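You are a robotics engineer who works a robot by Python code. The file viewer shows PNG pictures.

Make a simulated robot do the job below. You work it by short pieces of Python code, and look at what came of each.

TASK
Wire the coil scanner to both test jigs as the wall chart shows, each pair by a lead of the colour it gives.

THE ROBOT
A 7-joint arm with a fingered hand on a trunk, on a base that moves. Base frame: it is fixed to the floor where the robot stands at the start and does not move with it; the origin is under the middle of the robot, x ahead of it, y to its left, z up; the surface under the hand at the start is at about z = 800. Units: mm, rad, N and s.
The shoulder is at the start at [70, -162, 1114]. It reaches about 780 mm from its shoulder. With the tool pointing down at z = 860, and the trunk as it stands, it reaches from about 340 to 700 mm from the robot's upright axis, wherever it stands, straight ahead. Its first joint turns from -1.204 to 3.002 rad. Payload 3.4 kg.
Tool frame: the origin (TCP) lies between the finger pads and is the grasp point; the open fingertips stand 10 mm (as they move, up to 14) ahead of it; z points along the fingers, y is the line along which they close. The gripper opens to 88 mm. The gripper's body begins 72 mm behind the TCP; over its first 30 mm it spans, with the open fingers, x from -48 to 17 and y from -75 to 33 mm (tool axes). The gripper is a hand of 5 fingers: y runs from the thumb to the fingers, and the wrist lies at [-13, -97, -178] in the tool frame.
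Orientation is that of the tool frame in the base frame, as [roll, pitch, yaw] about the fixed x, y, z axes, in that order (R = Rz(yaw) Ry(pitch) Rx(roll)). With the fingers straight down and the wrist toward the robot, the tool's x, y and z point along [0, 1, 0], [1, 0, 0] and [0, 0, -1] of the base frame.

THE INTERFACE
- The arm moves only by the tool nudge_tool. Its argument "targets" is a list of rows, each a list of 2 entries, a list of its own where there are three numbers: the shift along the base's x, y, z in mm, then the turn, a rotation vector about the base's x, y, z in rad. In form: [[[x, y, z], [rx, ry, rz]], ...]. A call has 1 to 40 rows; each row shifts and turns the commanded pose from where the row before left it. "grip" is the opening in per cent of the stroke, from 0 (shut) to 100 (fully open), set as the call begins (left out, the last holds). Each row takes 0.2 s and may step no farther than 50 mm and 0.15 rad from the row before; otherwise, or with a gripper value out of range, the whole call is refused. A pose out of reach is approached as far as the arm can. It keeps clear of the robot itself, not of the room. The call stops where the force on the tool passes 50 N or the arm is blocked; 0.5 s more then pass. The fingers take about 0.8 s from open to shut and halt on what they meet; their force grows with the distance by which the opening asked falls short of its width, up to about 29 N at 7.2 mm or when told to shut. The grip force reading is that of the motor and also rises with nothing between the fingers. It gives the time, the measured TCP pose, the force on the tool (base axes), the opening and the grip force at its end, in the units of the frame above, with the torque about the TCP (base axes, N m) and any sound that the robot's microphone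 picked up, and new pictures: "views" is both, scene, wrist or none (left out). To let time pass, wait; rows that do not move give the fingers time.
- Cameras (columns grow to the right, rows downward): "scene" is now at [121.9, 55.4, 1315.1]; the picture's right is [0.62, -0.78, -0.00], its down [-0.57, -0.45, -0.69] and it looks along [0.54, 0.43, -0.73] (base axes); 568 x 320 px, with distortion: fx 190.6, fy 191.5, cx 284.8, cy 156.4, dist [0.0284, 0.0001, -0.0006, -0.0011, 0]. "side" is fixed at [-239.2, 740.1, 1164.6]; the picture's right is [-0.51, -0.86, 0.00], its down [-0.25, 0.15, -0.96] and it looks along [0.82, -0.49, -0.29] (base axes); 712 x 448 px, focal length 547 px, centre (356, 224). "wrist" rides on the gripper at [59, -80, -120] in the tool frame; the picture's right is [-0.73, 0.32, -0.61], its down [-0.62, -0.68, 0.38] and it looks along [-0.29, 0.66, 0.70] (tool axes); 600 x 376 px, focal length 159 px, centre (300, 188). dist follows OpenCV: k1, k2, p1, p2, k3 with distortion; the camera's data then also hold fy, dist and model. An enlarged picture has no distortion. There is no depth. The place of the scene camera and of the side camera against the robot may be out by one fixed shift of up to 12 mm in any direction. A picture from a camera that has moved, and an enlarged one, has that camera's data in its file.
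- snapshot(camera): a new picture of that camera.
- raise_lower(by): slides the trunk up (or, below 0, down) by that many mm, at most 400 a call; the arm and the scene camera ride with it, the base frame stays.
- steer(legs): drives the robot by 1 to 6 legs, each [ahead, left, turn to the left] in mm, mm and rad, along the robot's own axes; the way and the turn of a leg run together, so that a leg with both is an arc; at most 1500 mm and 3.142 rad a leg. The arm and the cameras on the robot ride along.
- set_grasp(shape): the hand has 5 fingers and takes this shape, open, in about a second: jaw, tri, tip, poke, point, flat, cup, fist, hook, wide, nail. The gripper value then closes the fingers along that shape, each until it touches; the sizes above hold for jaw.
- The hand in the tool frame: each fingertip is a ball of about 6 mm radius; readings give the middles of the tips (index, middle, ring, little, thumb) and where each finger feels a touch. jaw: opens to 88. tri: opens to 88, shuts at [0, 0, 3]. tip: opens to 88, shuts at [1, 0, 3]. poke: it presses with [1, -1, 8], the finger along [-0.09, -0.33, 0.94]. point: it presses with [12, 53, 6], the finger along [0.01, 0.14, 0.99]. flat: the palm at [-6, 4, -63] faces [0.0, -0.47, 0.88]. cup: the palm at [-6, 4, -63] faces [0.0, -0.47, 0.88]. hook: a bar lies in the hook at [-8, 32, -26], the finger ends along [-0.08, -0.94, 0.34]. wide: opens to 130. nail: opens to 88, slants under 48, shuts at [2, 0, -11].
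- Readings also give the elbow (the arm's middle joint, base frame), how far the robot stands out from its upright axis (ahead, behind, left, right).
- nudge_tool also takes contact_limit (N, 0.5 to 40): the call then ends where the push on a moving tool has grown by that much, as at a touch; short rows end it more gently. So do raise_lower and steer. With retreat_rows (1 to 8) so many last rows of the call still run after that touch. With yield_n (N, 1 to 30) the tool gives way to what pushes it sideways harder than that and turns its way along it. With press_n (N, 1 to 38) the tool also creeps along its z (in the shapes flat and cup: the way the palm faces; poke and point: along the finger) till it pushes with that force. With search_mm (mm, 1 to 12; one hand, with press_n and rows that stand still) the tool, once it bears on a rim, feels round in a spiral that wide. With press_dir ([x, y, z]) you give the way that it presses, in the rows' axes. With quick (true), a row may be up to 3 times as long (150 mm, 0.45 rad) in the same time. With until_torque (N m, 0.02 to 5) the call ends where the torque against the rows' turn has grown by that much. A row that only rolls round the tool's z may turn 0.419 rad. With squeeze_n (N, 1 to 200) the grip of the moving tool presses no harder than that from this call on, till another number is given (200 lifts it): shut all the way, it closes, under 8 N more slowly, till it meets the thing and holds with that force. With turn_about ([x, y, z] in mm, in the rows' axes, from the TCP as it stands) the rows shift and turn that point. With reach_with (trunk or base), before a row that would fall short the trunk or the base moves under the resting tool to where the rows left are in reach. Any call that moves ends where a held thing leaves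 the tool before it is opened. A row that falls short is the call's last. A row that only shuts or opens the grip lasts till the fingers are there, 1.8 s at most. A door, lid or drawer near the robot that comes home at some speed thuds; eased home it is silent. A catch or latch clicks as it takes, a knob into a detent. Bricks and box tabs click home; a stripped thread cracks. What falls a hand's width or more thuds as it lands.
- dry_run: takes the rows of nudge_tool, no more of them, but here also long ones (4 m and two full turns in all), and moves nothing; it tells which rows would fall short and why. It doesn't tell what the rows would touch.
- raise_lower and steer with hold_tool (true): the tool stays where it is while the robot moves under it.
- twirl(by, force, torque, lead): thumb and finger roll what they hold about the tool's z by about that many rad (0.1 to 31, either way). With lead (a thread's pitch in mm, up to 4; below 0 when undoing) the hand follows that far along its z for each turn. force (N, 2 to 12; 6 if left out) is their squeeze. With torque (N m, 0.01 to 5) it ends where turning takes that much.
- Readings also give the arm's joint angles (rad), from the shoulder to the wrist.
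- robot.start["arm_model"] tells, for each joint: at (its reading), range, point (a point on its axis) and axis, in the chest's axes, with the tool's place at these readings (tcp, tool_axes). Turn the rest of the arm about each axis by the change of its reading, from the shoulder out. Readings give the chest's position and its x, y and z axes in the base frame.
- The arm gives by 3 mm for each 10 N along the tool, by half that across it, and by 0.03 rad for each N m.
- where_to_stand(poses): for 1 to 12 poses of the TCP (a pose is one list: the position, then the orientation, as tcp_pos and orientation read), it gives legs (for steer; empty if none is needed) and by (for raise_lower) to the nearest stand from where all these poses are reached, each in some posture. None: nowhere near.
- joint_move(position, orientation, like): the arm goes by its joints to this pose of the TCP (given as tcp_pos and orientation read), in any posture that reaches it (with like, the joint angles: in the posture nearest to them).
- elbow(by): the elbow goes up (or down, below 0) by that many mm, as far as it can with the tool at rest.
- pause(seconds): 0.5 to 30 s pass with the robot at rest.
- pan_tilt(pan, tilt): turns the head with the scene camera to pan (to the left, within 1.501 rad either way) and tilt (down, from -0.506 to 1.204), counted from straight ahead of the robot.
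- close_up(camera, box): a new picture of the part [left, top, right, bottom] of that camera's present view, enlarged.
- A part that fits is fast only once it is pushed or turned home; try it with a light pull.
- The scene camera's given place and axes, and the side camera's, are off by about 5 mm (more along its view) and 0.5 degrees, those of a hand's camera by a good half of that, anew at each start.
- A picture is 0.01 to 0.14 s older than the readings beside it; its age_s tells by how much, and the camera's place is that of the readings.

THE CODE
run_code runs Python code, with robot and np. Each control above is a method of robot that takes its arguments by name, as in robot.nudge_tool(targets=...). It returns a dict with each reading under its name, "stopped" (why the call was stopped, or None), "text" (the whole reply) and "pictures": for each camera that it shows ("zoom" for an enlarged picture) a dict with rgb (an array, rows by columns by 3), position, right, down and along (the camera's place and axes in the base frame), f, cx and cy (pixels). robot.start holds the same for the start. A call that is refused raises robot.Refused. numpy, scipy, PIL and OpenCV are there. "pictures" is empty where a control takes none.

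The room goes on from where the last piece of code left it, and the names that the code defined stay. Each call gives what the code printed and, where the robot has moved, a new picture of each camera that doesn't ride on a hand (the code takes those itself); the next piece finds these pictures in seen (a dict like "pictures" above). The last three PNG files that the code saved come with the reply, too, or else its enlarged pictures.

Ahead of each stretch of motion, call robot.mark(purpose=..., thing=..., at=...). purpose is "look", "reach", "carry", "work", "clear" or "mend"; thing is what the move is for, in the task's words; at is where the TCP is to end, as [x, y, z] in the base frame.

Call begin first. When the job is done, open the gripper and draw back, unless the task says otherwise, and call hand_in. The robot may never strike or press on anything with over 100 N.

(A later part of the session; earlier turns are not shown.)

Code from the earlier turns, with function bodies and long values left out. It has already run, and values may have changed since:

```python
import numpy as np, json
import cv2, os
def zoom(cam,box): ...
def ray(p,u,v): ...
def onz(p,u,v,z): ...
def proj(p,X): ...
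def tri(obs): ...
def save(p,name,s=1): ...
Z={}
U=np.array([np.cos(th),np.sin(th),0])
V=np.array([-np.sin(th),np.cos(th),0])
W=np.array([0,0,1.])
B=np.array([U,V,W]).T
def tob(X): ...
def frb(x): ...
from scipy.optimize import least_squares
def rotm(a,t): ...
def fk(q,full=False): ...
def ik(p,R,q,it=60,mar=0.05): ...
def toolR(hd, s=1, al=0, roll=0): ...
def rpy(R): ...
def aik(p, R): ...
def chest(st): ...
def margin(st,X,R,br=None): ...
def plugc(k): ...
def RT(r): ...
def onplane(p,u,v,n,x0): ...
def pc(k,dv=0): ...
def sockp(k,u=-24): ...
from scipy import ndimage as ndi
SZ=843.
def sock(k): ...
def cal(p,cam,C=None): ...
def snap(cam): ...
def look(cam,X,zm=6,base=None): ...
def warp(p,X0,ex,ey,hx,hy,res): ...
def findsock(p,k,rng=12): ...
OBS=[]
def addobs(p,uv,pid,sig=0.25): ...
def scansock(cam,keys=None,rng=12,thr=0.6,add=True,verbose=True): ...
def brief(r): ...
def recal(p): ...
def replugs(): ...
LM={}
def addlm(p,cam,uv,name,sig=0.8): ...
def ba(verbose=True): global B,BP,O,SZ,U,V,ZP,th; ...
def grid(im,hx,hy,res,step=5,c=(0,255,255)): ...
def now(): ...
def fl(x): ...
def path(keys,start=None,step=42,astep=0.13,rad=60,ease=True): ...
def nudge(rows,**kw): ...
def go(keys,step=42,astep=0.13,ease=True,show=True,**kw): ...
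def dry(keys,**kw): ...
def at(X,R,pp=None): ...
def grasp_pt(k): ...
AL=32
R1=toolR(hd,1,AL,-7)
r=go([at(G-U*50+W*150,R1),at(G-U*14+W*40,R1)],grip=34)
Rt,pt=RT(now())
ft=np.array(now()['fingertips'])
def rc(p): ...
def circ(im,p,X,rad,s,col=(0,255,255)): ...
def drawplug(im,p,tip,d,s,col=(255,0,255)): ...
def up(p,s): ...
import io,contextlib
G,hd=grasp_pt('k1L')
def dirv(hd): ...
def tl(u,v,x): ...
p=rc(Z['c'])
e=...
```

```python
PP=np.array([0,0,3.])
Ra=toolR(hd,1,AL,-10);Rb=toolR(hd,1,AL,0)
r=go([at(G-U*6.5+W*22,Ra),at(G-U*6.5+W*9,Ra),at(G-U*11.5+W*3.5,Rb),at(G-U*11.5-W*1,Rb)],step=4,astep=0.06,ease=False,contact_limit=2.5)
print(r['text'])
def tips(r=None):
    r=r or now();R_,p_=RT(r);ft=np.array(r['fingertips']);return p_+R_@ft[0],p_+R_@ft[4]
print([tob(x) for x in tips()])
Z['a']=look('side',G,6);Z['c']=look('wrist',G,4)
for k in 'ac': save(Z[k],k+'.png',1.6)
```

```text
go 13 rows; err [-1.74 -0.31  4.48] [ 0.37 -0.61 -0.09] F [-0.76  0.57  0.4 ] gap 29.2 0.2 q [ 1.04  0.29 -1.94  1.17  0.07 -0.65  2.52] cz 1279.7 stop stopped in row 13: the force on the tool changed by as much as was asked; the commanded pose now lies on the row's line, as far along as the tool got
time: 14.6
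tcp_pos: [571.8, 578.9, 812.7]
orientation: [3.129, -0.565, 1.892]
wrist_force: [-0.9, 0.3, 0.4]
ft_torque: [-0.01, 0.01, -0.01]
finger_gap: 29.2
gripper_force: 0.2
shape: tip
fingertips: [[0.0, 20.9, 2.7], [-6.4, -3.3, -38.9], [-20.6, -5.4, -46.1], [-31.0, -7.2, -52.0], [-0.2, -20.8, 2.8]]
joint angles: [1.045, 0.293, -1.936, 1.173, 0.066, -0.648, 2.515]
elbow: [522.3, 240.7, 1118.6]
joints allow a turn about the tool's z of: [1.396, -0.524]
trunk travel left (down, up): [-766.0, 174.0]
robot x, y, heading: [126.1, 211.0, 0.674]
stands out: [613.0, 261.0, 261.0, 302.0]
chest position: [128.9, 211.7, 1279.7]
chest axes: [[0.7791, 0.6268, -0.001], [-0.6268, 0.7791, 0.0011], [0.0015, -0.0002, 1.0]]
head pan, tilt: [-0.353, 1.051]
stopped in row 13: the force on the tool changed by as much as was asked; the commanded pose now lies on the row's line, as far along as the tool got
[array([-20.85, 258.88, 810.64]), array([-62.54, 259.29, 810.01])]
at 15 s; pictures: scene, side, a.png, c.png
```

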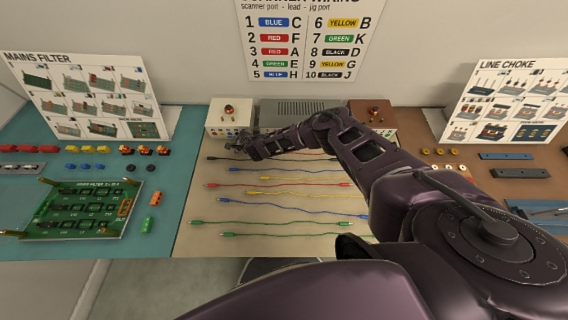

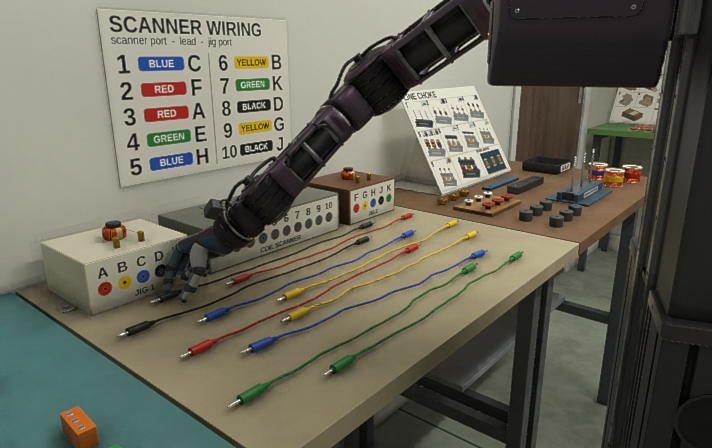

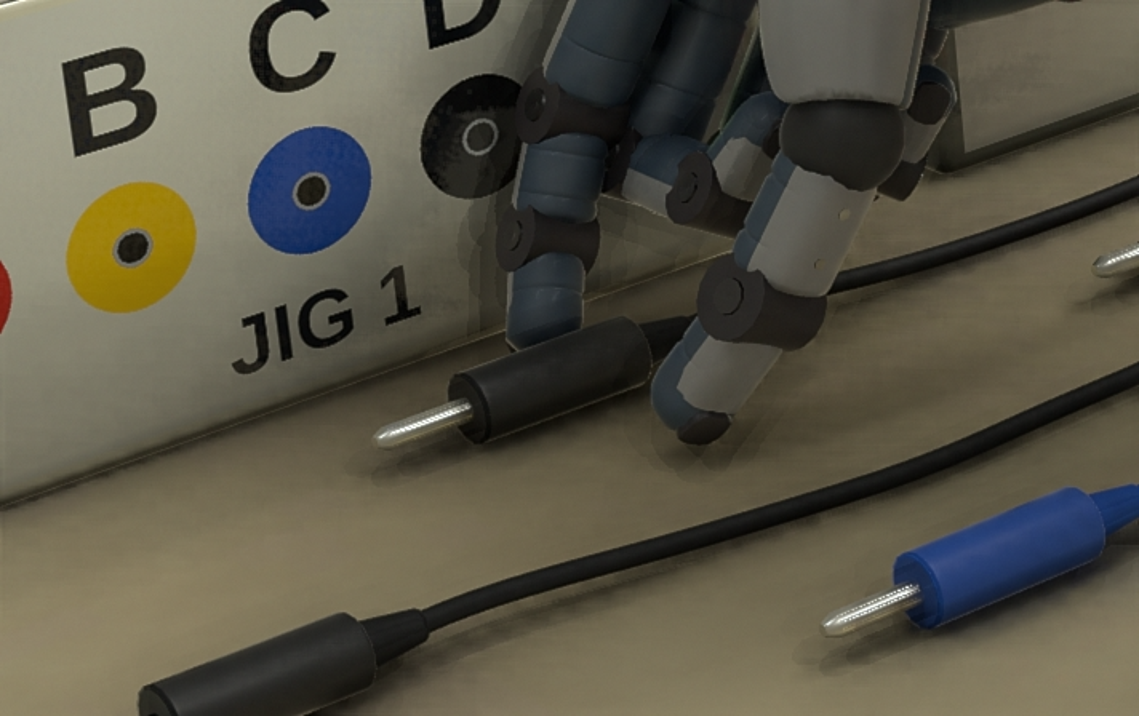

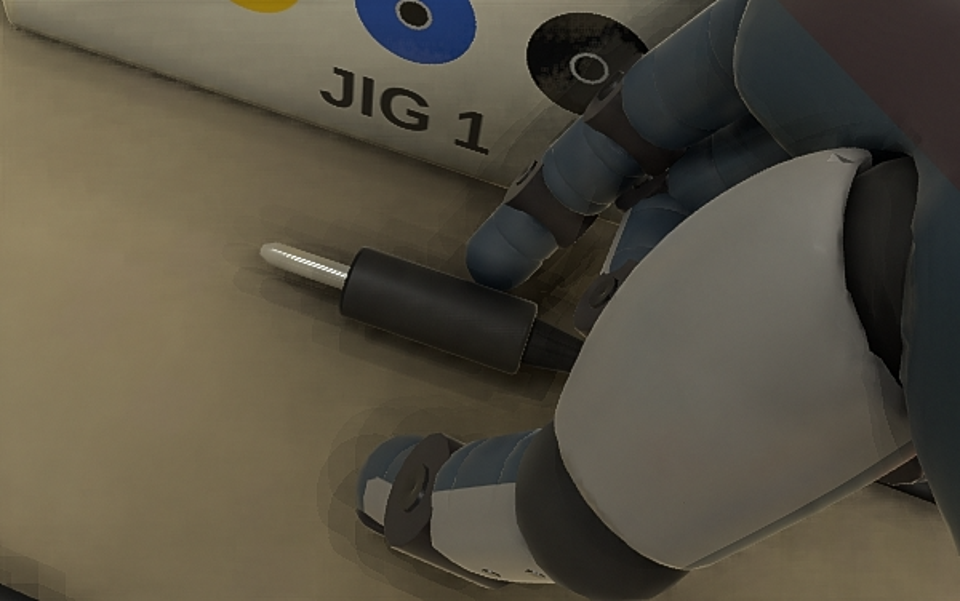

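```python
def step(d,rot=(0,0,0),n=1,**kw):
    d=np.asarray(d,float)@B.T;rot=np.radians(np.asarray(rot,float))@B.T
    return nudge([[fl(d/n),fl(rot/n)]]*n,**kw)
def st(r=None):
    r=r or now();a,b=tips(r)
    print('tips',tob(a),tob(b),'F',np.array(r['wrist_force'])@B,'gap',r['finger_gap'],'gf',r['gripper_force'],'stop',r['stopped'],[ (k,v) for k,v in r.items() if 'touch' in k or 'sound' in k or 'heard' in k])
r=step([0,0,-3.6],n=6,contact_limit=2.0);st()
```

```text
tips [-21.51 258.89 808.79] [-64.9  259.95 808.95] F [0.1  0.28 0.3 ] gap 30.2 gf 0.1 stop stopped in row 6: the force on the tool changed by as much as was asked; the commanded pose now lies on the row's line, as far along as the tool got []
at 17 s; pictures: scene, side
```

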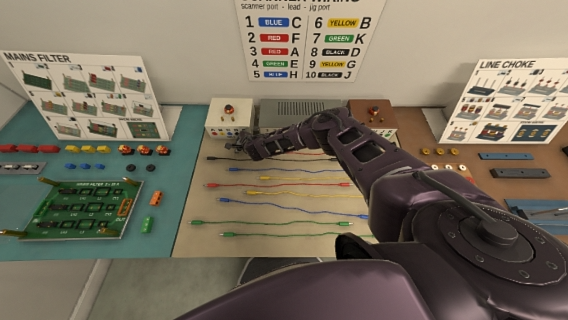

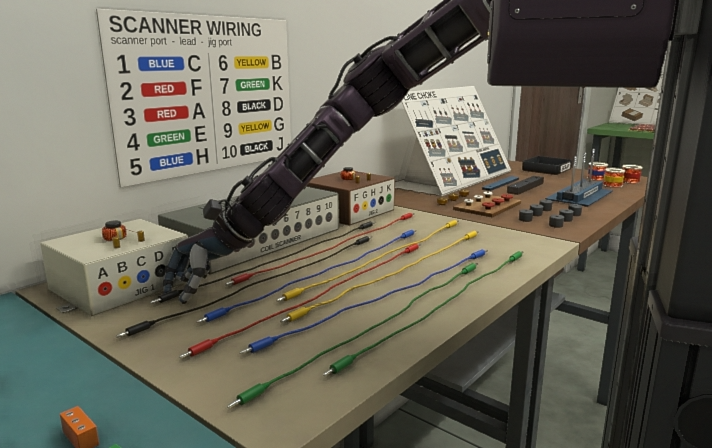

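```python
r=step([0,0,0],n=1,grip=0);print(r['text']);st()
Z['a']=look('side',G-U*10,6);Z['c']=look('wrist',G-U*10,4)
for k in 'ac': save(Z[k],k+'.png',1.6)
```

```text
time: 18.9
tcp_pos: [569.7, 578.2, 816.2]
orientation: [3.136, -0.567, 1.892]
wrist_force: [-0.1, 0.7, 8.3]
mean force: [-0.26, 0.26, 2.26]
ft_torque: [0.04, -0.02, 0.03]
finger_gap: 3.6
gripper_force: 28.8
shape: tip
fingertips: [[2.1, 5.2, 3.1], [-7.1, -3.3, -46.2], [-21.5, -5.5, -51.1], [-29.9, -7.4, -56.5], [-0.1, -4.4, 0.4]]
touch: [[-1.8, 5.0, 8.1], -, -, -, [-3.0, -4.1, 6.0]]
joint angles: [1.051, 0.291, -1.936, 1.169, 0.087, -0.641, 2.501]
elbow: [523.6, 244.1, 1120.3]
joints allow a turn about the tool's z of: [1.396, -0.524]
trunk travel left (down, up): [-766.0, 174.0]
robot x, y, heading: [126.1, 211.0, 0.674]
stands out: [601.0, 261.0, 261.0, 301.0]
chest position: [127.0, 211.2, 1279.4]
chest axes: [[0.7791, 0.6269, 0.0005], [-0.6269, 0.7791, 0.0011], [0.0003, -0.0012, 1.0]]
head pan, tilt: [-0.353, 1.051]
tips [-38.76 261.1  814.74] [-48.4  257.88 815.79] F [0.13 0.7  8.3 ] gap 3.6 gf 28.8 stop None [('touch', [[-1.8, 5.0, 8.1], None, None, None, [-3.0, -4.1, 6.0]])]
at 19 s; pictures: scene, side, a.png, c.png
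```

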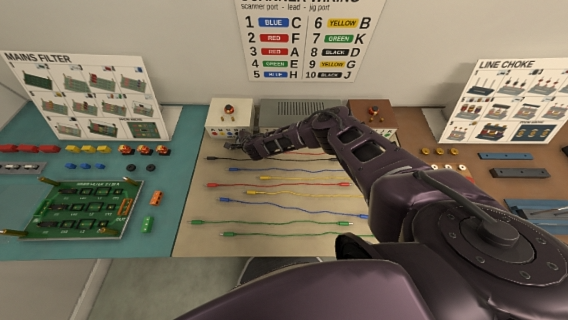

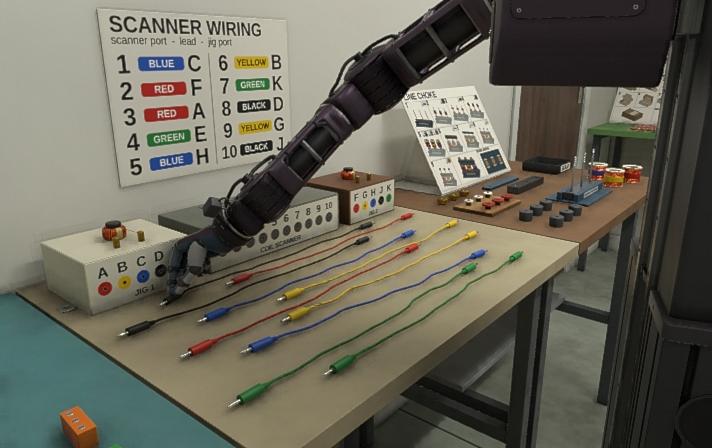

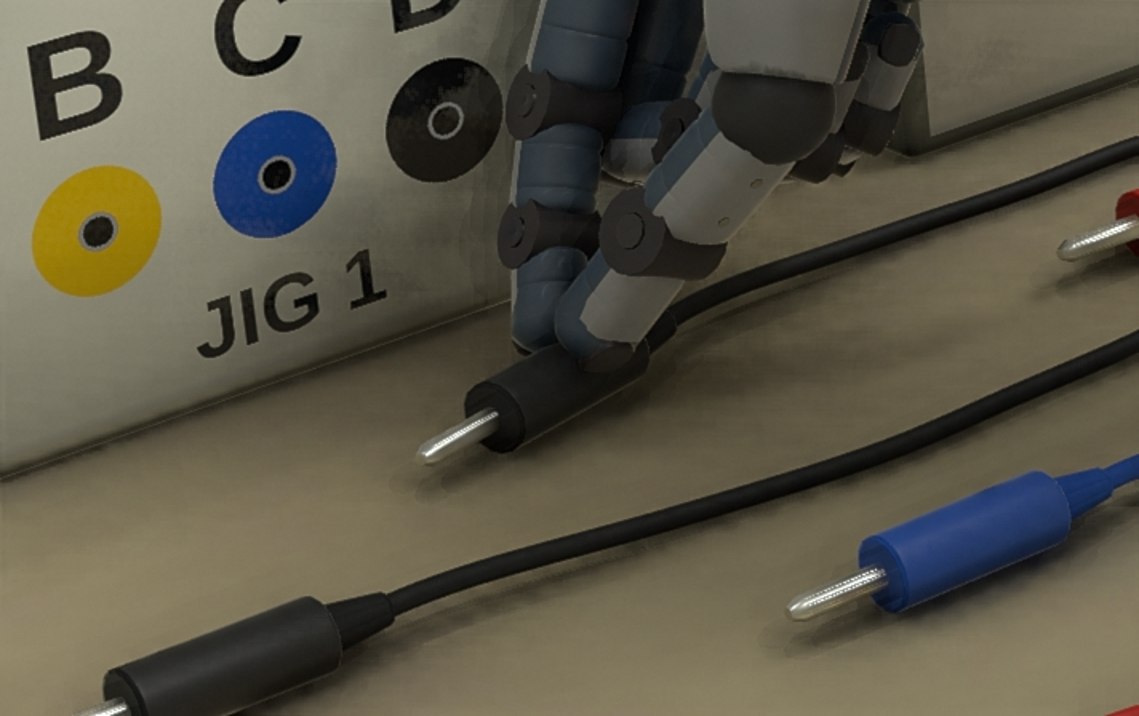

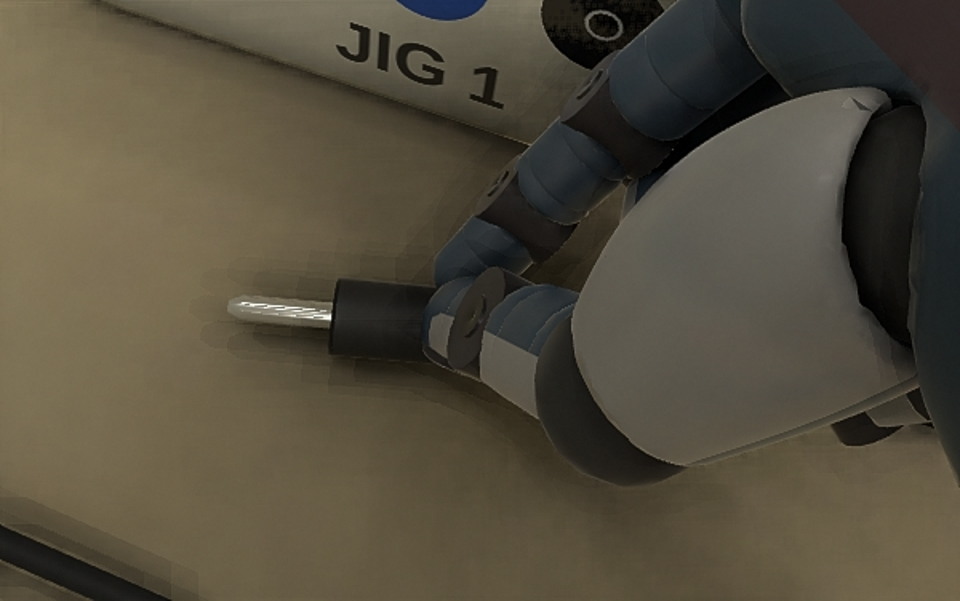

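```python
robot.mark(purpose='mend',thing='black lead, plug for jig port D',at=fl(now()['tcp_pos']))
r=step([0,0,0],n=1,grip=24);print(r['fingertips']);st()
Z['a']=look('side',G-U*14,6);Z['c']=look('wrist',G-U*14,5)
for k in 'ac': save(Z[k],k+'.png',2)
```

```text
[[-0.6, 17.7, 3.2], [-7.8, -2.5, -40.7], [-21.0, -6.0, -47.3], [-30.7, -6.5, -52.2], [0.3, -16.6, 2.3]]
tips [-26.18 260.   812.23] [-60.48 260.58 813.37] F [0.   0.32 0.1 ] gap 22.1 gf 0.0 stop None []
at 22 s; pictures: scene, side, a.png, c.png
```

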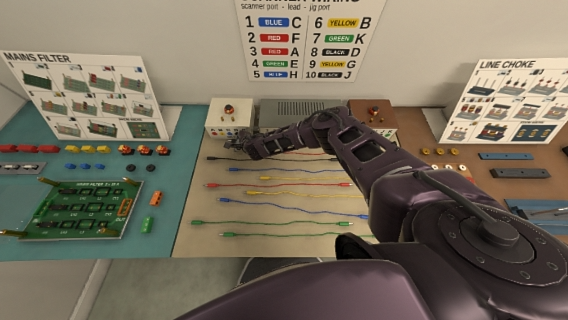

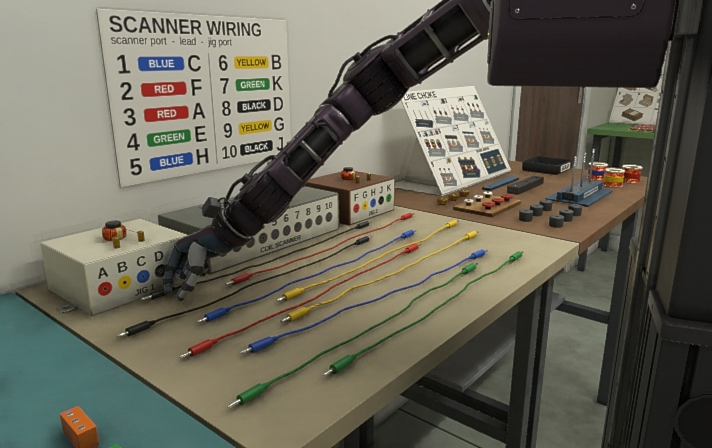

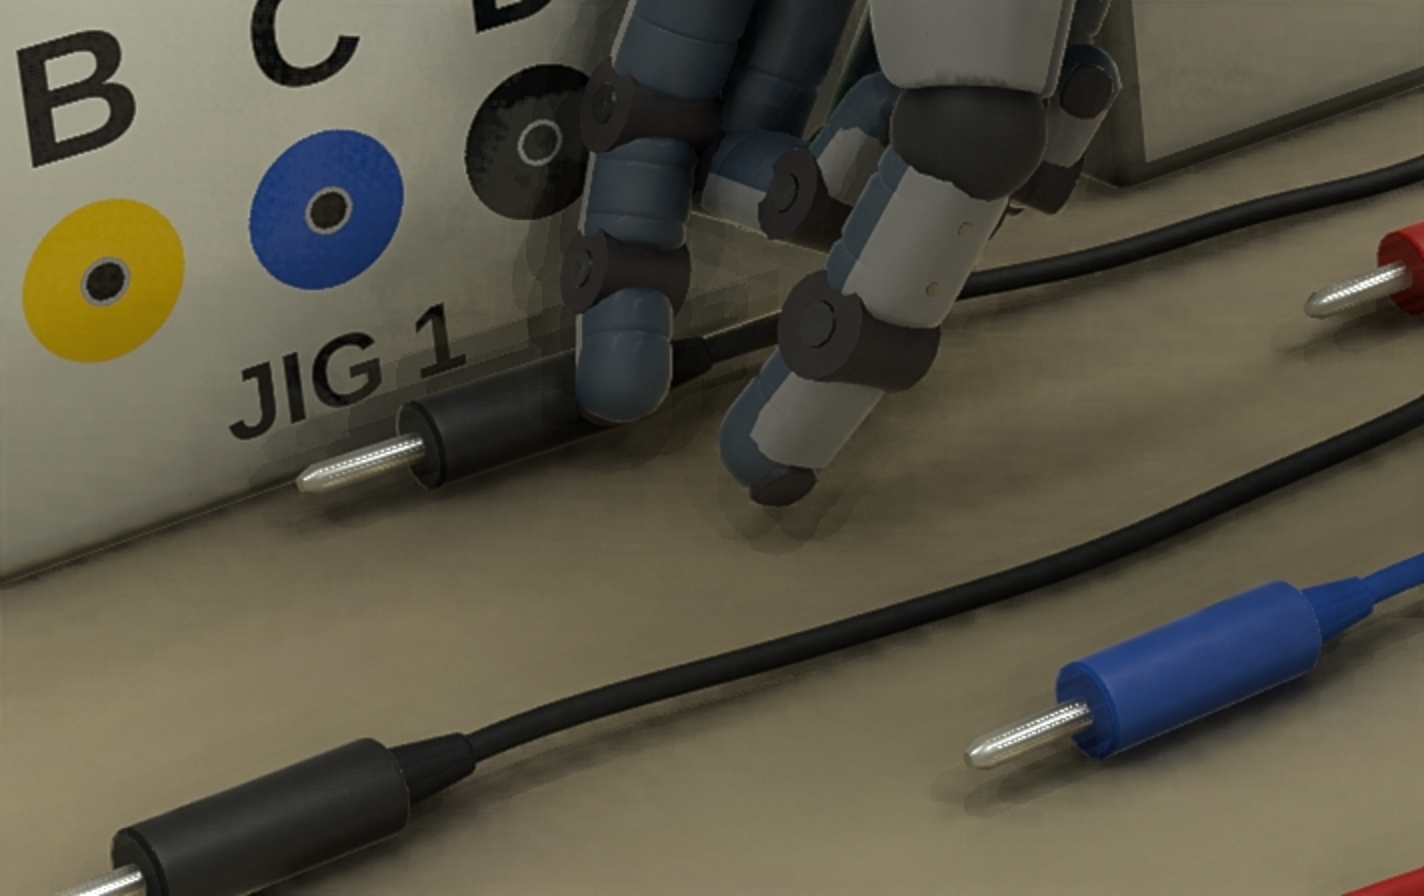

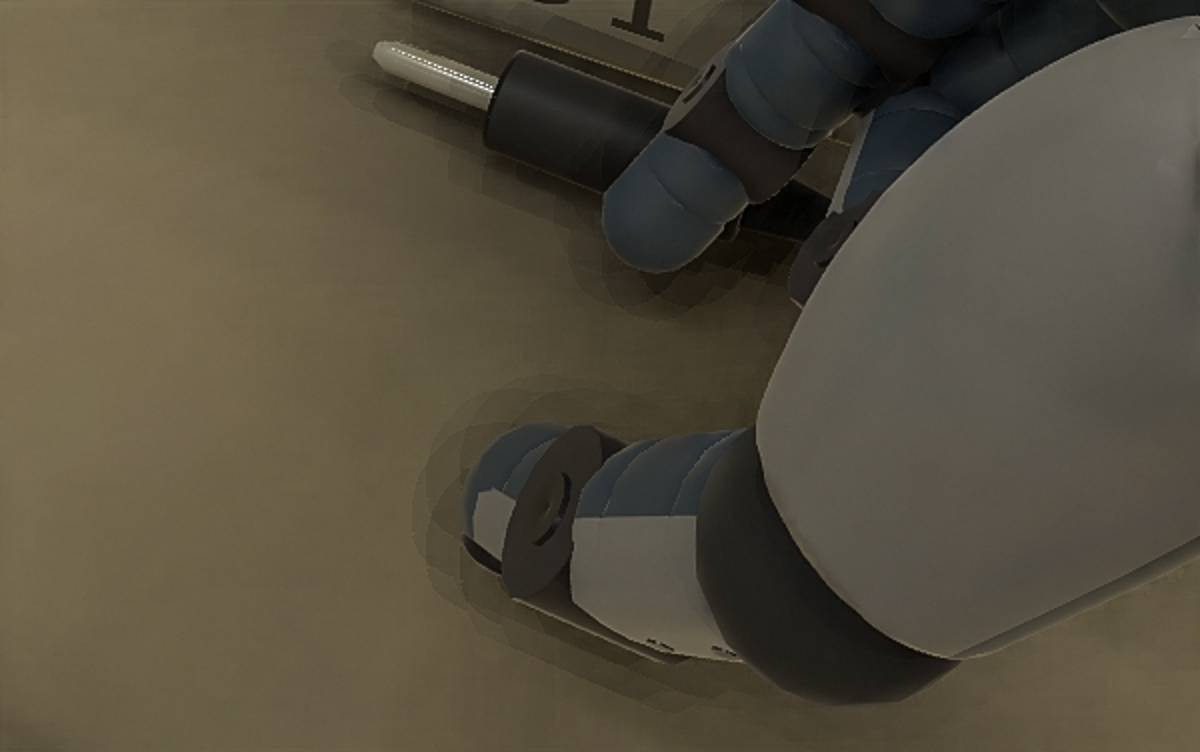

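```python
ZPL=SZ-30
t,e=tri([(Z['c'],373/2,51/2),(Z['a'],297/2,487/2)]);print(tob(t),e)
print(tob(onz(Z['c'],373/2,51/2,ZPL)),tob(onz(Z['a'],297/2,487/2,ZPL)),tob(onz(Z['a'],710/2,350/2,ZPL)),tob(onz(Z['c'],502/2,100/2,ZPL)))
print(now()['text'])
```

```text
[-11.09 298.83 805.66] [0.6, 0.6]
[-12.51 298.02 806.68] [-12.19 299.82 806.68] [-14.6  242.19 806.68] [-13.27 281.77 806.68]
time: 21.2
tcp_pos: [569.4, 579.4, 815.2]
orientation: [3.138, -0.567, 1.891]
wrist_force: [-0.1, 0.3, 0.1]
mean force: [-0.22, -0.36, 1.07]
ft_torque: [0.02, 0.01, -0.05]
finger_gap: 22.1
gripper_force: 0.0
shape: tip
fingertips: [[-0.6, 17.7, 3.2], [-7.8, -2.5, -40.7], [-21.0, -6.0, -47.3], [-30.7, -6.5, -52.2], [0.3, -16.6, 2.3]]
joint angles: [1.051, 0.291, -1.932, 1.171, 0.087, -0.642, 2.499]
elbow: [523.6, 244.1, 1120.3]
joints allow a turn about the tool's z of: [1.396, -0.524]
trunk travel left (down, up): [-766.0, 174.0]
robot x, y, heading: [126.1, 211.0, 0.674]
stands out: [612.0, 261.0, 261.0, 301.0]
chest position: [128.3, 212.8, 1279.9]
chest axes: [[0.7792, 0.6268, -0.0011], [-0.6268, 0.7792, 0.0011], [0.0015, -0.0002, 1.0]]
head pan, tilt: [-0.353, 1.051]
at 22 s; pictures: none, as the robot has not moved
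```

```python
Rb=toolR(90,1,AL,0)
robot.mark(purpose='mend',thing='black lead, plug for jig port D',at=fl(at(frb([-56,257,810.5]),Rb)[0]))
r=go([at(frb([-46,257,826]),Rb)])
r=go([at(frb([-46,257,822]),Rb)],grip=68,step=2,ease=False);st()
a,b=tips();c=tob((a+b)/2);off=tob(a)[0]-c[0]
cu=-9-off
r=go([at(frb([cu,257,818]),Rb),at(frb([cu-3,257,813.5]),Rb),at(frb([cu-10,257,811]),Rb)],step=2.5,ease=False,contact_limit=6);st()
Z['a']=look('side',G-U*14,5);Z['c']=look('wrist',G-U*14,4)
for k in 'ac': save(Z[k],k+'.png',1.5)
```

```text
go 1 rows; err [ 0.77 -2.88 -5.04] [-0.37  0.03  0.02] F [ 0.28 -0.41 -0.2 ] gap 21.8 0.1 q [ 1.08  0.33 -1.94  1.24  0.11 -0.67  2.47] cz 1279.9 stop None
go 2 rows; err [ 1.23  0.03 -0.04] [ 0.31  0.03 -0.1 ] F [-0.06  0.13  0.2 ] gap 58.2 0.1 q [ 1.07  0.33 -1.93  1.24  0.11 -0.67  2.48] cz 1279.9 stop None
tips [ -9.17 257.09 821.78] [-80.17 256.4  823.08] F [-0.06  0.13  0.2 ] gap 58.2 gf 0.1 stop None []
go 7 rows; err [ 2.2  -0.38  4.46] [ 0.2  -0.66 -0.07] F [1.2  0.44 5.  ] gap 60.9 0.0 q [ 1.04  0.32 -1.91  1.24  0.06 -0.69  2.48] cz 1278.7 stop stopped in row 7: the force on the tool changed by as much as was asked; the commanded pose now lies on the row's line, as far along as the tool got
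tips [-16.96 257.32 815.27] [-87.68 255.98 816.15] F [1.2  0.44 5.  ] gap 60.9 gf 0.0 stop stopped in row 7: the force on the tool changed by as much as was asked; the commanded pose now lies on the row's line, as far along as the tool got [('touch', [[-1.5, 35.8, 7.2], None, None, None, None])]
at 26 s; pictures: scene, side, a.png, c.png
```

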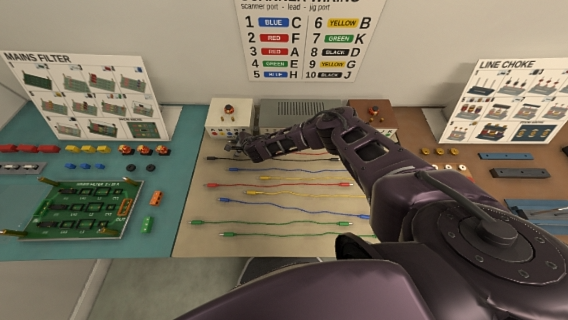

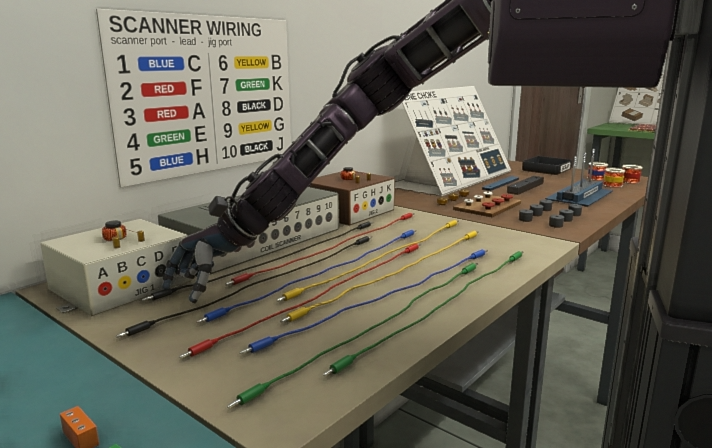

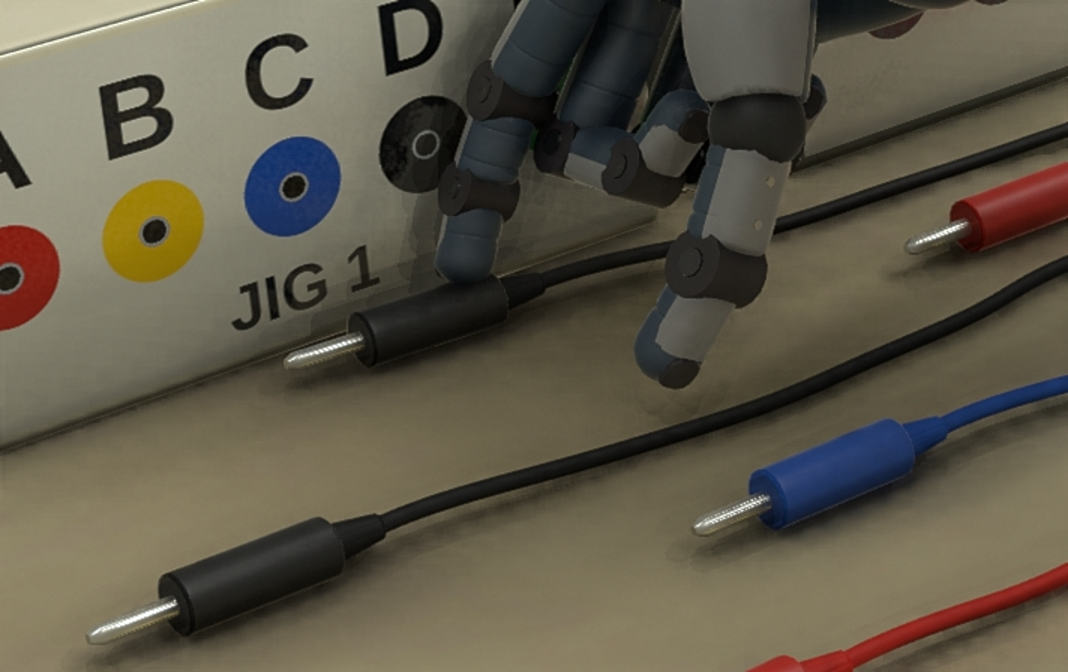

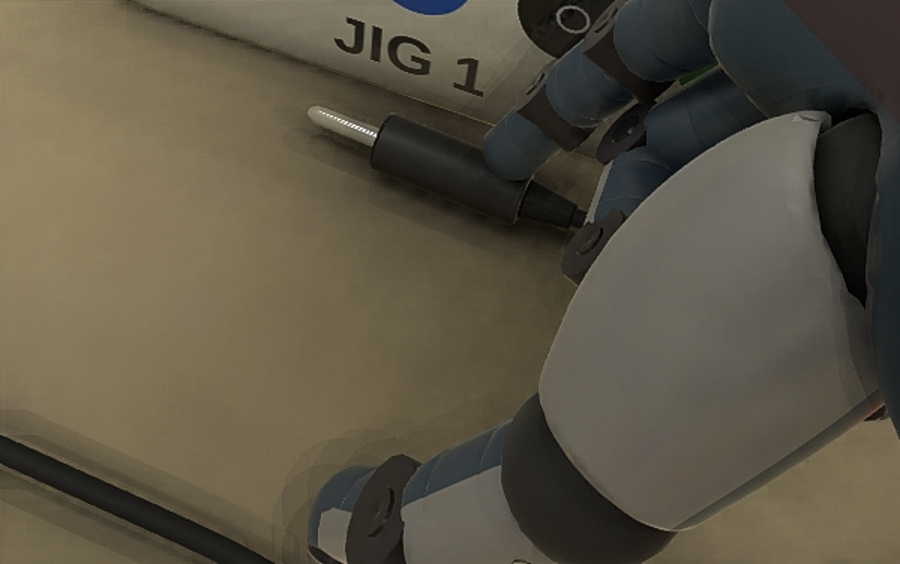

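```python
rows=[[fl(-U*4+W*0.12),[0,0,0]]]*8+[[fl(W*3-U*0.5),[0,0,0]]]*3
r=nudge(rows);st()
Z['a']=look('side',G-U*14,5);Z['c']=look('wrist',G-U*14,4)
for k in 'ac': save(Z[k],k+'.png',1.5)
```

```text
tips [-50.71 258.04 820.27] [-120.49  257.12  823.16] F [-1.33  0.45 -0.1 ] gap 59.4 gf 0.0 stop None []
at 29 s; pictures: scene, side, a.png, c.png
```

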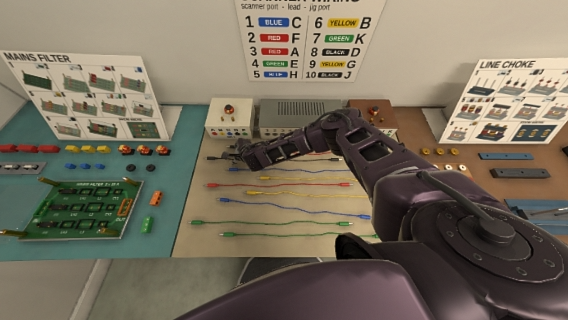

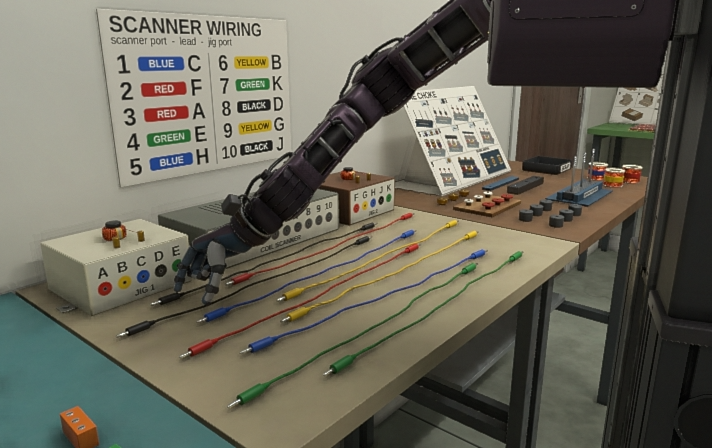

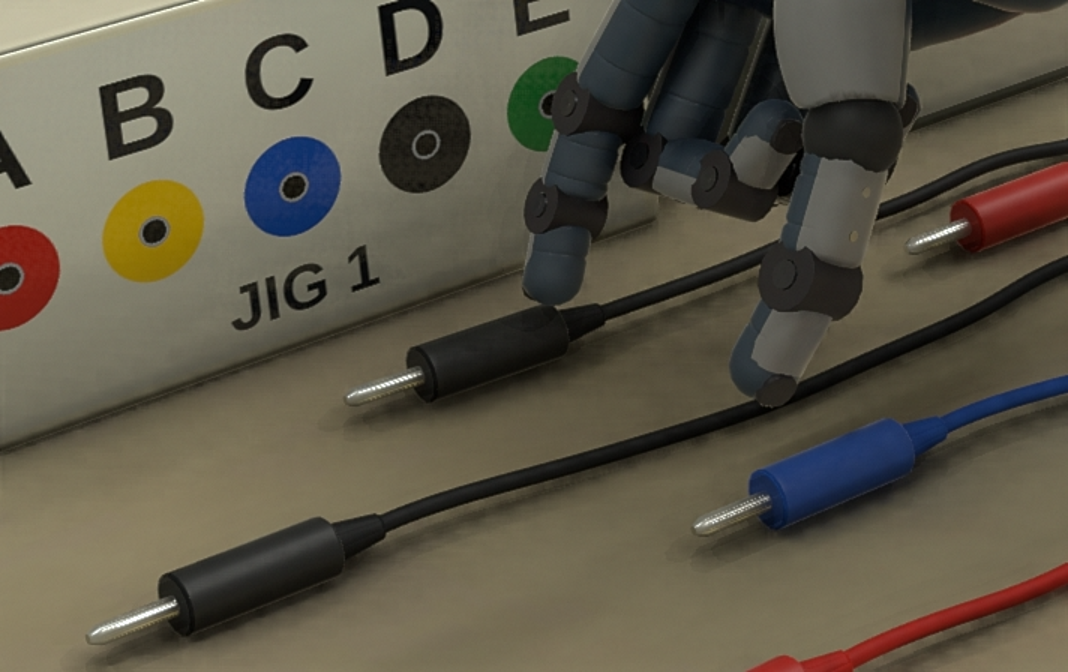

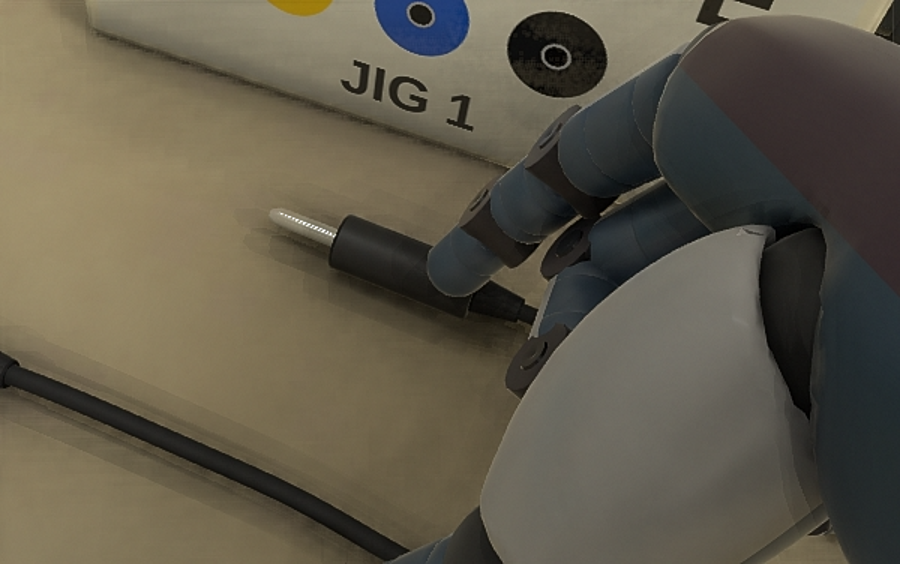

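```python
def capsules(r=None):
    r=r or now();R_,p_=RT(r);f=np.array(r['fingertips'],float)
    g=(f[0,1]-f[4,1])/2
    iD=f[0]+[0.3,np.interp(g,[12,21,49],[7,5.3,-5]),-11];iP=np.array([3,np.interp(g,[12,21,49],[29,31.5,36]),-29.5])
    tI=f[4]+[0,np.interp(g,[12,21,49],[-12,-10.3,4]),-17.5];tM=np.array([2,-34,-43.])
    C=[(f[0],iD,7),(iD,iP,8.5),(iP,[5,22,-67],9),(f[4],tI,8),(tI,tI+[1,0,0],10.5),(tI,tM,9),(tM,[3,-28,-70],15),([3,-28,-70],[0,-20,-90],17),
       ([-8,27,-25],[-8,2,-27],9),([-8,2,-27],f[1],8),([-8,27,-25],[-10,20,-70],9),([-22,24,-30],[-22,0,-33],9),([-22,0,-33],f[2],8),([-22,24,-30],[-25,18,-70],9),
       ([-35,12,-42],[-33,-4,-42],9),([-35,12,-42],[-38,10,-75],9),([-14,5,-80],[-14,-45,-115],32),([-14,-45,-115],[-13,-97,-178],38)]
    return [(p_+R_@np.array(a,float),p_+R_@np.array(b,float),c) for a,b,c in C]
def occluded(p,X,caps):
    o=p['position'];D=X-o;L=np.linalg.norm(D,axis=1);D=D/L[:,None];m=np.zeros(len(X),bool)
    for a,b,rad in caps:
        if p['cam']=='wrist' and rad>30: continue
        for t in np.linspace(0,1,7):
            c=a+(b-a)*t-o;s=D@c;dist=np.linalg.norm(c-s[:,None]*D,axis=1)
            m|=(dist<rad)&(s<L+2)
    return m
def samples(p,T,d):
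    w=T-d*25-p['position'];w/=np.linalg.norm(w);a=np.cross(d,w);a/=np.linalg.norm(a);b=np.cross(a,d);b*=np.sign(b@w) # b points away from camera
    S=[];front=(w@d)<0
    for sg in (1,-1):
        for l in np.linspace(18,44,14): S.append((l,sg*6,0,sg*a,0))
        for l in np.linspace(4,12.5 if front else 9,6): S.append((l,sg*2,0,sg*a,1))
    # rims on the silhouette
    for t in np.linspace(-1.1,1.1,9):
        sb=1 if front else -1
        if abs(t)>0.45 or not front: S.append((16.1,5.8*np.sin(t),sb*5.8*np.cos(t),d*0.6+(a*np.sin(t)+sb*b*np.cos(t))*abs(w@d),2))
        if abs(t)>0.8 or front: S.append((45.9,5.8*np.sin(t),-sb*5.8*np.cos(t),-d*0.6+(a*np.sin(t)-sb*b*np.cos(t))*abs(w@d),2))
    S.append((0,0,0,d,3))
    return np.array([s[:3] for s in S],float),np.array([s[3] for s in S]),np.array([s[4] for s in S]),a,b
def iscol(c,col):
    r_,g_,b_=c[...,0],c[...,1],c[...,2]
    if col=='r': return (r_>1.8*g_)&(r_>40)
    if col=='g': return (g_>1.3*r_)&(g_>1.15*b_)
    if col=='b': return (b_>1.6*r_)&(b_>1.35*g_)
    if col=='y': return (r_>2.3*b_)&(g_>1.8*b_)&(r_>60)
    return (c.max(-1)<75)&(np.abs(b_-r_)<14)
def fitplug(pics,T,d,col,table=False,caps=None,ws=(3,2,1.2,0.7,0.5),prior=None,name='fit.png',show=True,extra=None):
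    T=np.array(T,float);d=np.array(d,float);caps=capsules() if caps is None else caps
    ims=[cv2.GaussianBlur(p['rgb'].astype(np.float32),(0,0),0.8) for p in pics];T_0,d_0=T.copy(),d.copy()
    for w in ws:
        D=[]
        for p,im in zip(pics,ims):
            S,N,K,a,b=samples(p,T,d);X=T-S[:,:1]*d+S[:,1:2]*a+S[:,2:3]*b
            uv=proj(p,X);tn=proj(p,X+d*0.1)-uv;n=proj(p,X+N*0.1)-uv
            side=K<2;pn=np.c_[-tn[:,1],tn[:,0]];pn*=np.sign((pn*n).sum(1))[:,None];n[side]=pn[side];n/=np.linalg.norm(n,axis=1)[:,None]
            ppm=p['f']/((X-p['position'])@p['along']);ts=np.arange(-w-1.2,w+1.21,0.1)
            Q=(uv[:,None,:]+n[:,None,:]*(ts[None,:,None]*ppm[:,None,None])-0.5).astype(np.float32)
            pr=cv2.remap(im,Q[...,0],Q[...,1],cv2.INTER_LINEAR);lp=np.log(pr+25)
            k=max(2,int(round(10/ppm.mean()*1.0)));g=np.zeros(pr.shape[:2]);g[:,k:-k]=np.linalg.norm(lp[:,2*k:]-lp[:,:-2*k],axis=2)
            ic=iscol(pr,col).astype(float);inn=np.roll(ndi.uniform_filter1d(ic,5,axis=1),8,1);out=np.roll(ndi.uniform_filter1d(ic,5,axis=1),-8,1)
            bar=(K%2==0)[:,None];sc_=g*np.where(bar,inn*(1-0.7*out),1-inn)*(np.abs(ts)<=w+1e-6)*np.exp(-0.5*(ts/(1.3*w))**2)
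            j=sc_.argmax(1);ii=np.arange(len(j));jj=np.clip(j[:,None]+np.arange(-3,4),0,len(ts)-1);gg=g[ii[:,None],jj]**4+1e-12;tb=(gg*ts[jj]).sum(1)/gg.sum(1)
            ok=(sc_[ii,j]>0.07)&~occluded(p,X,caps)&(uv[:,0]>5)&(uv[:,1]>5)&(uv[:,0]<im.shape[1]-5)&(uv[:,1]<im.shape[0]-5)
            if w>1.5: ok&=K%2==0
            D.append((p,S[ok],a,b,n[ok],(uv+n*(tb*ppm)[:,None])[ok],ppm[ok],np.array([1,0.6,0.8,0.8])[K[ok]]*min(1,ppm.mean()/3)))
        e1=np.cross(W,d);e1/=np.linalg.norm(e1);e2=np.cross(d,e1)
        def un(x):
            if table: x=np.r_[x[0],x[1],0,x[2],0]
            dd=d+e1*x[3]+e2*x[4];dd/=np.linalg.norm(dd);return T-d*30+x[:3]+dd*30,dd
        def res(x):
            T_,d_=un(x);o=[]
            for p,S,a,b,n,f,ppm,wt in D:
                if len(S): o.append(((proj(p,T_-S[:,:1]*d_+S[:,1:2]*a+S[:,2:3]*b)-f)*n).sum(1)/ppm*wt/0.2)
            sp,sa=prior or (8,0.3)
            o.append((T_-d_*36-(T_0-d_0*36))/sp);o.append((d_-d_0)/sa)
            if extra is not None: o.append(extra(T_,d_))
            return np.concatenate(o)
        s=least_squares(res,np.zeros(3 if table else 5),loss='cauchy' if w<2.5 else 'soft_l1',f_scale=max(1,1.5*w),x_scale=[1,1,.03] if table else [1,1,1,.03,.03]);T,d=un(s.x)
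    if show:
        tiles=[]
        for p,S,a,b,n,f,ppm,wt in D:
            c=proj(p,T-d*22);pm=p['f']/((T-p['position'])@p['along']);s_=7.0/pm;hw,hh=280,190
            q=dict(p);M=np.array([[s_,0,hw-s_*c[0]+0.5*s_-0.5],[0,s_,hh-s_*c[1]+0.5*s_-0.5]]);im=cv2.warpAffine(p['rgb'],M,(2*hw,2*hh),flags=cv2.INTER_CUBIC)
            im=(255*(im/255.)**0.75).astype(np.uint8)
            q.update(f=p['f']*s_,cx=(p['cx']-c[0])*s_+hw,cy=(p['cy']-c[1])*s_+hh)
            drawplug(im,q,T,d,1)
            for x in f: cv2.circle(im,(int((x[0]-c[0])*s_+hw),int((x[1]-c[1])*s_+hh)),1,(0,255,255),-1)
            tiles.append(im)
        save(np.hstack(tiles),name)
    sd=np.sqrt(np.diag(np.linalg.inv(s.jac.T@s.jac)))
    print('fit tip',tob(T),'hd %.1f pitch %.1f'%(np.degrees(np.arctan2(d@V,d@U)),np.degrees(np.arcsin(d[2]))),'n',[len(x[1]) for x in D],'med res %.2f'%(np.median(np.abs(s.fun))*0.2),'sd',sd[:3].round(2))
    return T,d
t,e=tri([(Z['c'],268/1.5,213/1.5),(Z['a'],343/1.5,401/1.5)]);print(tob(t),e)
T,d=fitplug([Z['a'],Z['c']],t,dirv(86),'k')
```

```text
[-40.46 300.82 806.31] [0.2, 0.2]
fit tip [-40.62 300.14 805.02] hd 88.0 pitch -2.1 n [46, 46] med res 0.17 sd [0.16 0.09 0.14]
at 29 s; pictures: fit.png
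```

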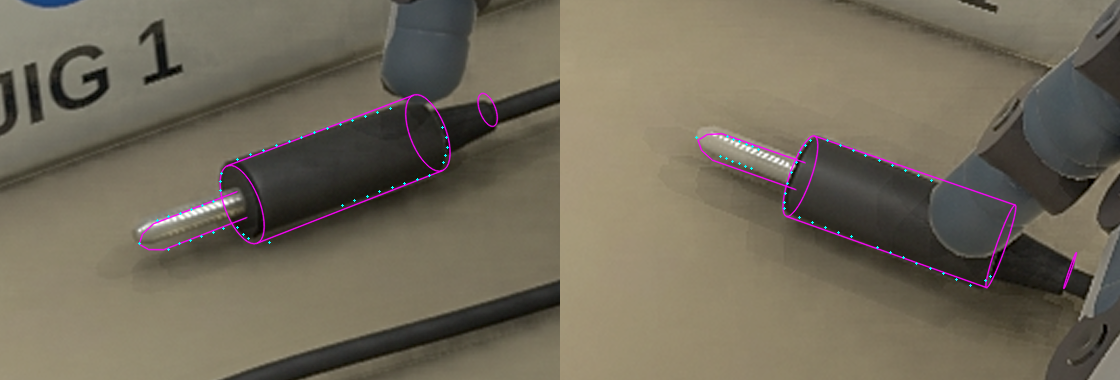

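```python
T=t.copy();T[2]=806.3;hd=87.5;G=T-dirv(hd)*37
Rb=toolR(hd,1,AL,3)
robot.mark(purpose='reach',thing='black lead, plug for jig port D',at=fl(at(G+W*2.5,Rb)[0]))
r=go([at(G+W*22-U*22,Rb),at(G+W*19,Rb),at(G+W*10,Rb)],grip=26,step=14);st()
r=go([at(G+W*2.6,Rb)],step=3,ease=False);st()
Z['a']=look('side',G,6);Z['c']=look('wrist',G,5)
for k in 'ac': save(Z[k],k+'.png',1.3)
```

```text
go 5 rows; err [ 0.4  -0.3  -1.44] [ 0.1  -0.45  0.09] F [-0.83 -0.88 -1.  ] gap 23.8 0.1 q [ 1.05  0.29 -1.9   1.17  0.2  -0.66  2.42] cz 1278.9 stop None
tips [-24.22 262.81 813.36] [-59.74 263.2  816.14] F [-0.83 -0.88 -1.  ] gap 23.8 gf 0.1 stop None []
go 2 rows; err [-1.18 -0.61  1.96] [-0.6   0.14  0.13] F [-0.09  0.03  0.9 ] gap 24.3 0.1 q [ 1.05  0.27 -1.9   1.15  0.21 -0.64  2.41] cz 1280.5 stop None
tips [-25.84 262.47 809.17] [-61.34 262.86 812.31] F [-0.09  0.03  0.9 ] gap 24.3 gf 0.1 stop None []
at 31 s; pictures: scene, side, a.png, c.png
```

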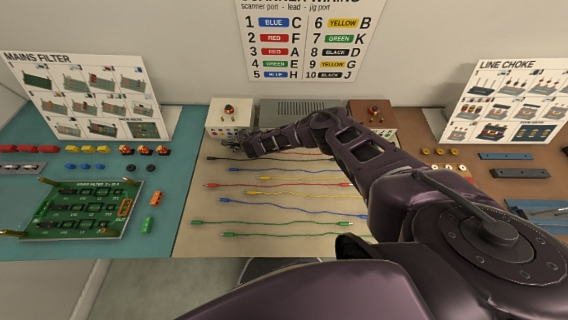

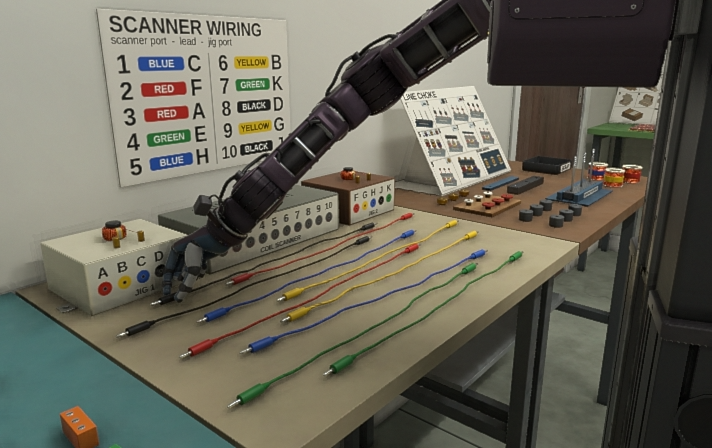

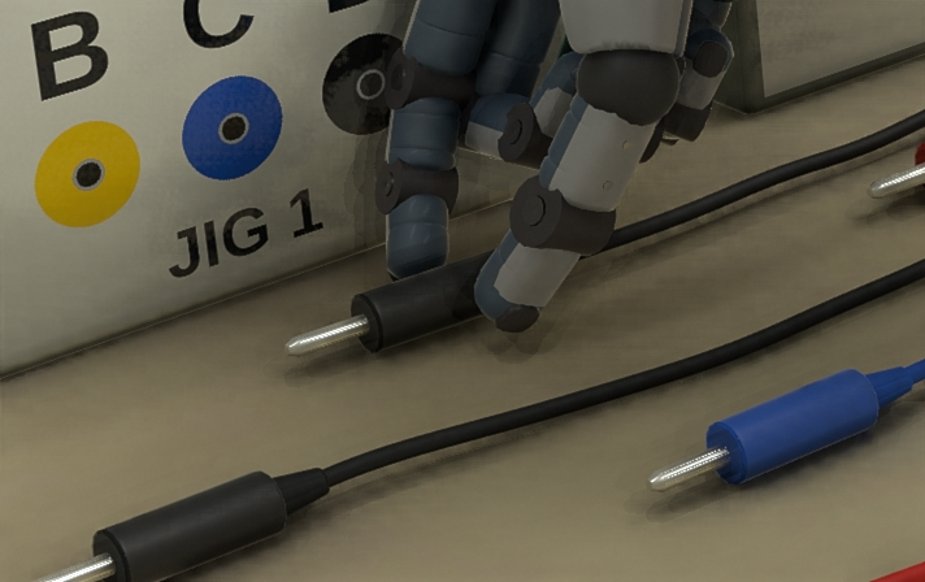

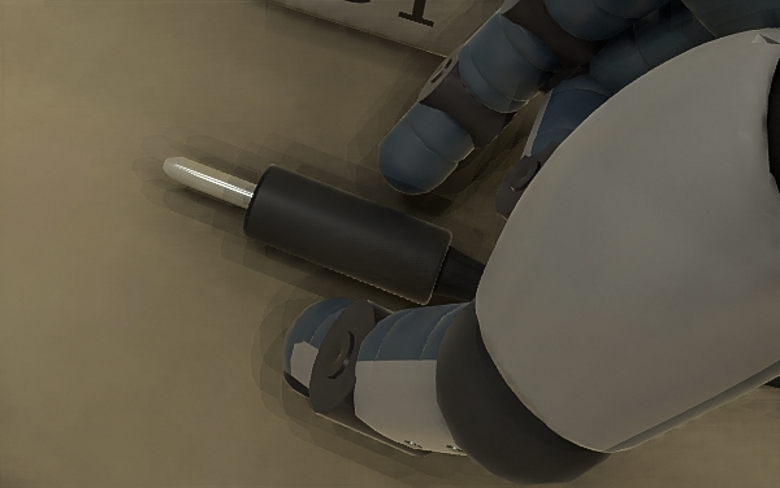

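```python
r=step([1.0,0.5,-2.5],rot=[0,-3,0],n=5,contact_limit=2.0);st()
r=step([0,0,0],n=2,grip=0,squeeze_n=6);st();print(r['fingertips'],r.get('mean force'))
Z['a']=look('side',G,6);Z['c']=look('wrist',G,5)
for k in 'ac': save(Z[k],k+'.png',1.3)
```

```text
tips [-25.23 261.62 807.37] [-60.84 261.96 808.89] F [ 0.47 -0.16  0.4 ] gap 24.4 gf 0.1 stop None []
tips [-30.67 264.68 809.35] [-52.85 263.07 809.45] F [-1.1   0.48  0.6 ] gap 8.1 gf 5.9 stop None [('touch', [[-0.1, 4.9, 3.9], None, None, None, [-2.1, -9.2, 5.7]])]
[[1.7, 10.2, 3.8], [-8.1, -3.0, -39.4], [-21.0, -6.0, -47.3], [-30.7, -6.5, -52.2], [-0.5, -11.9, 2.6]] [-0.15, -0.16, 0.62]
at 34 s; pictures: scene, side, a.png, c.png
```

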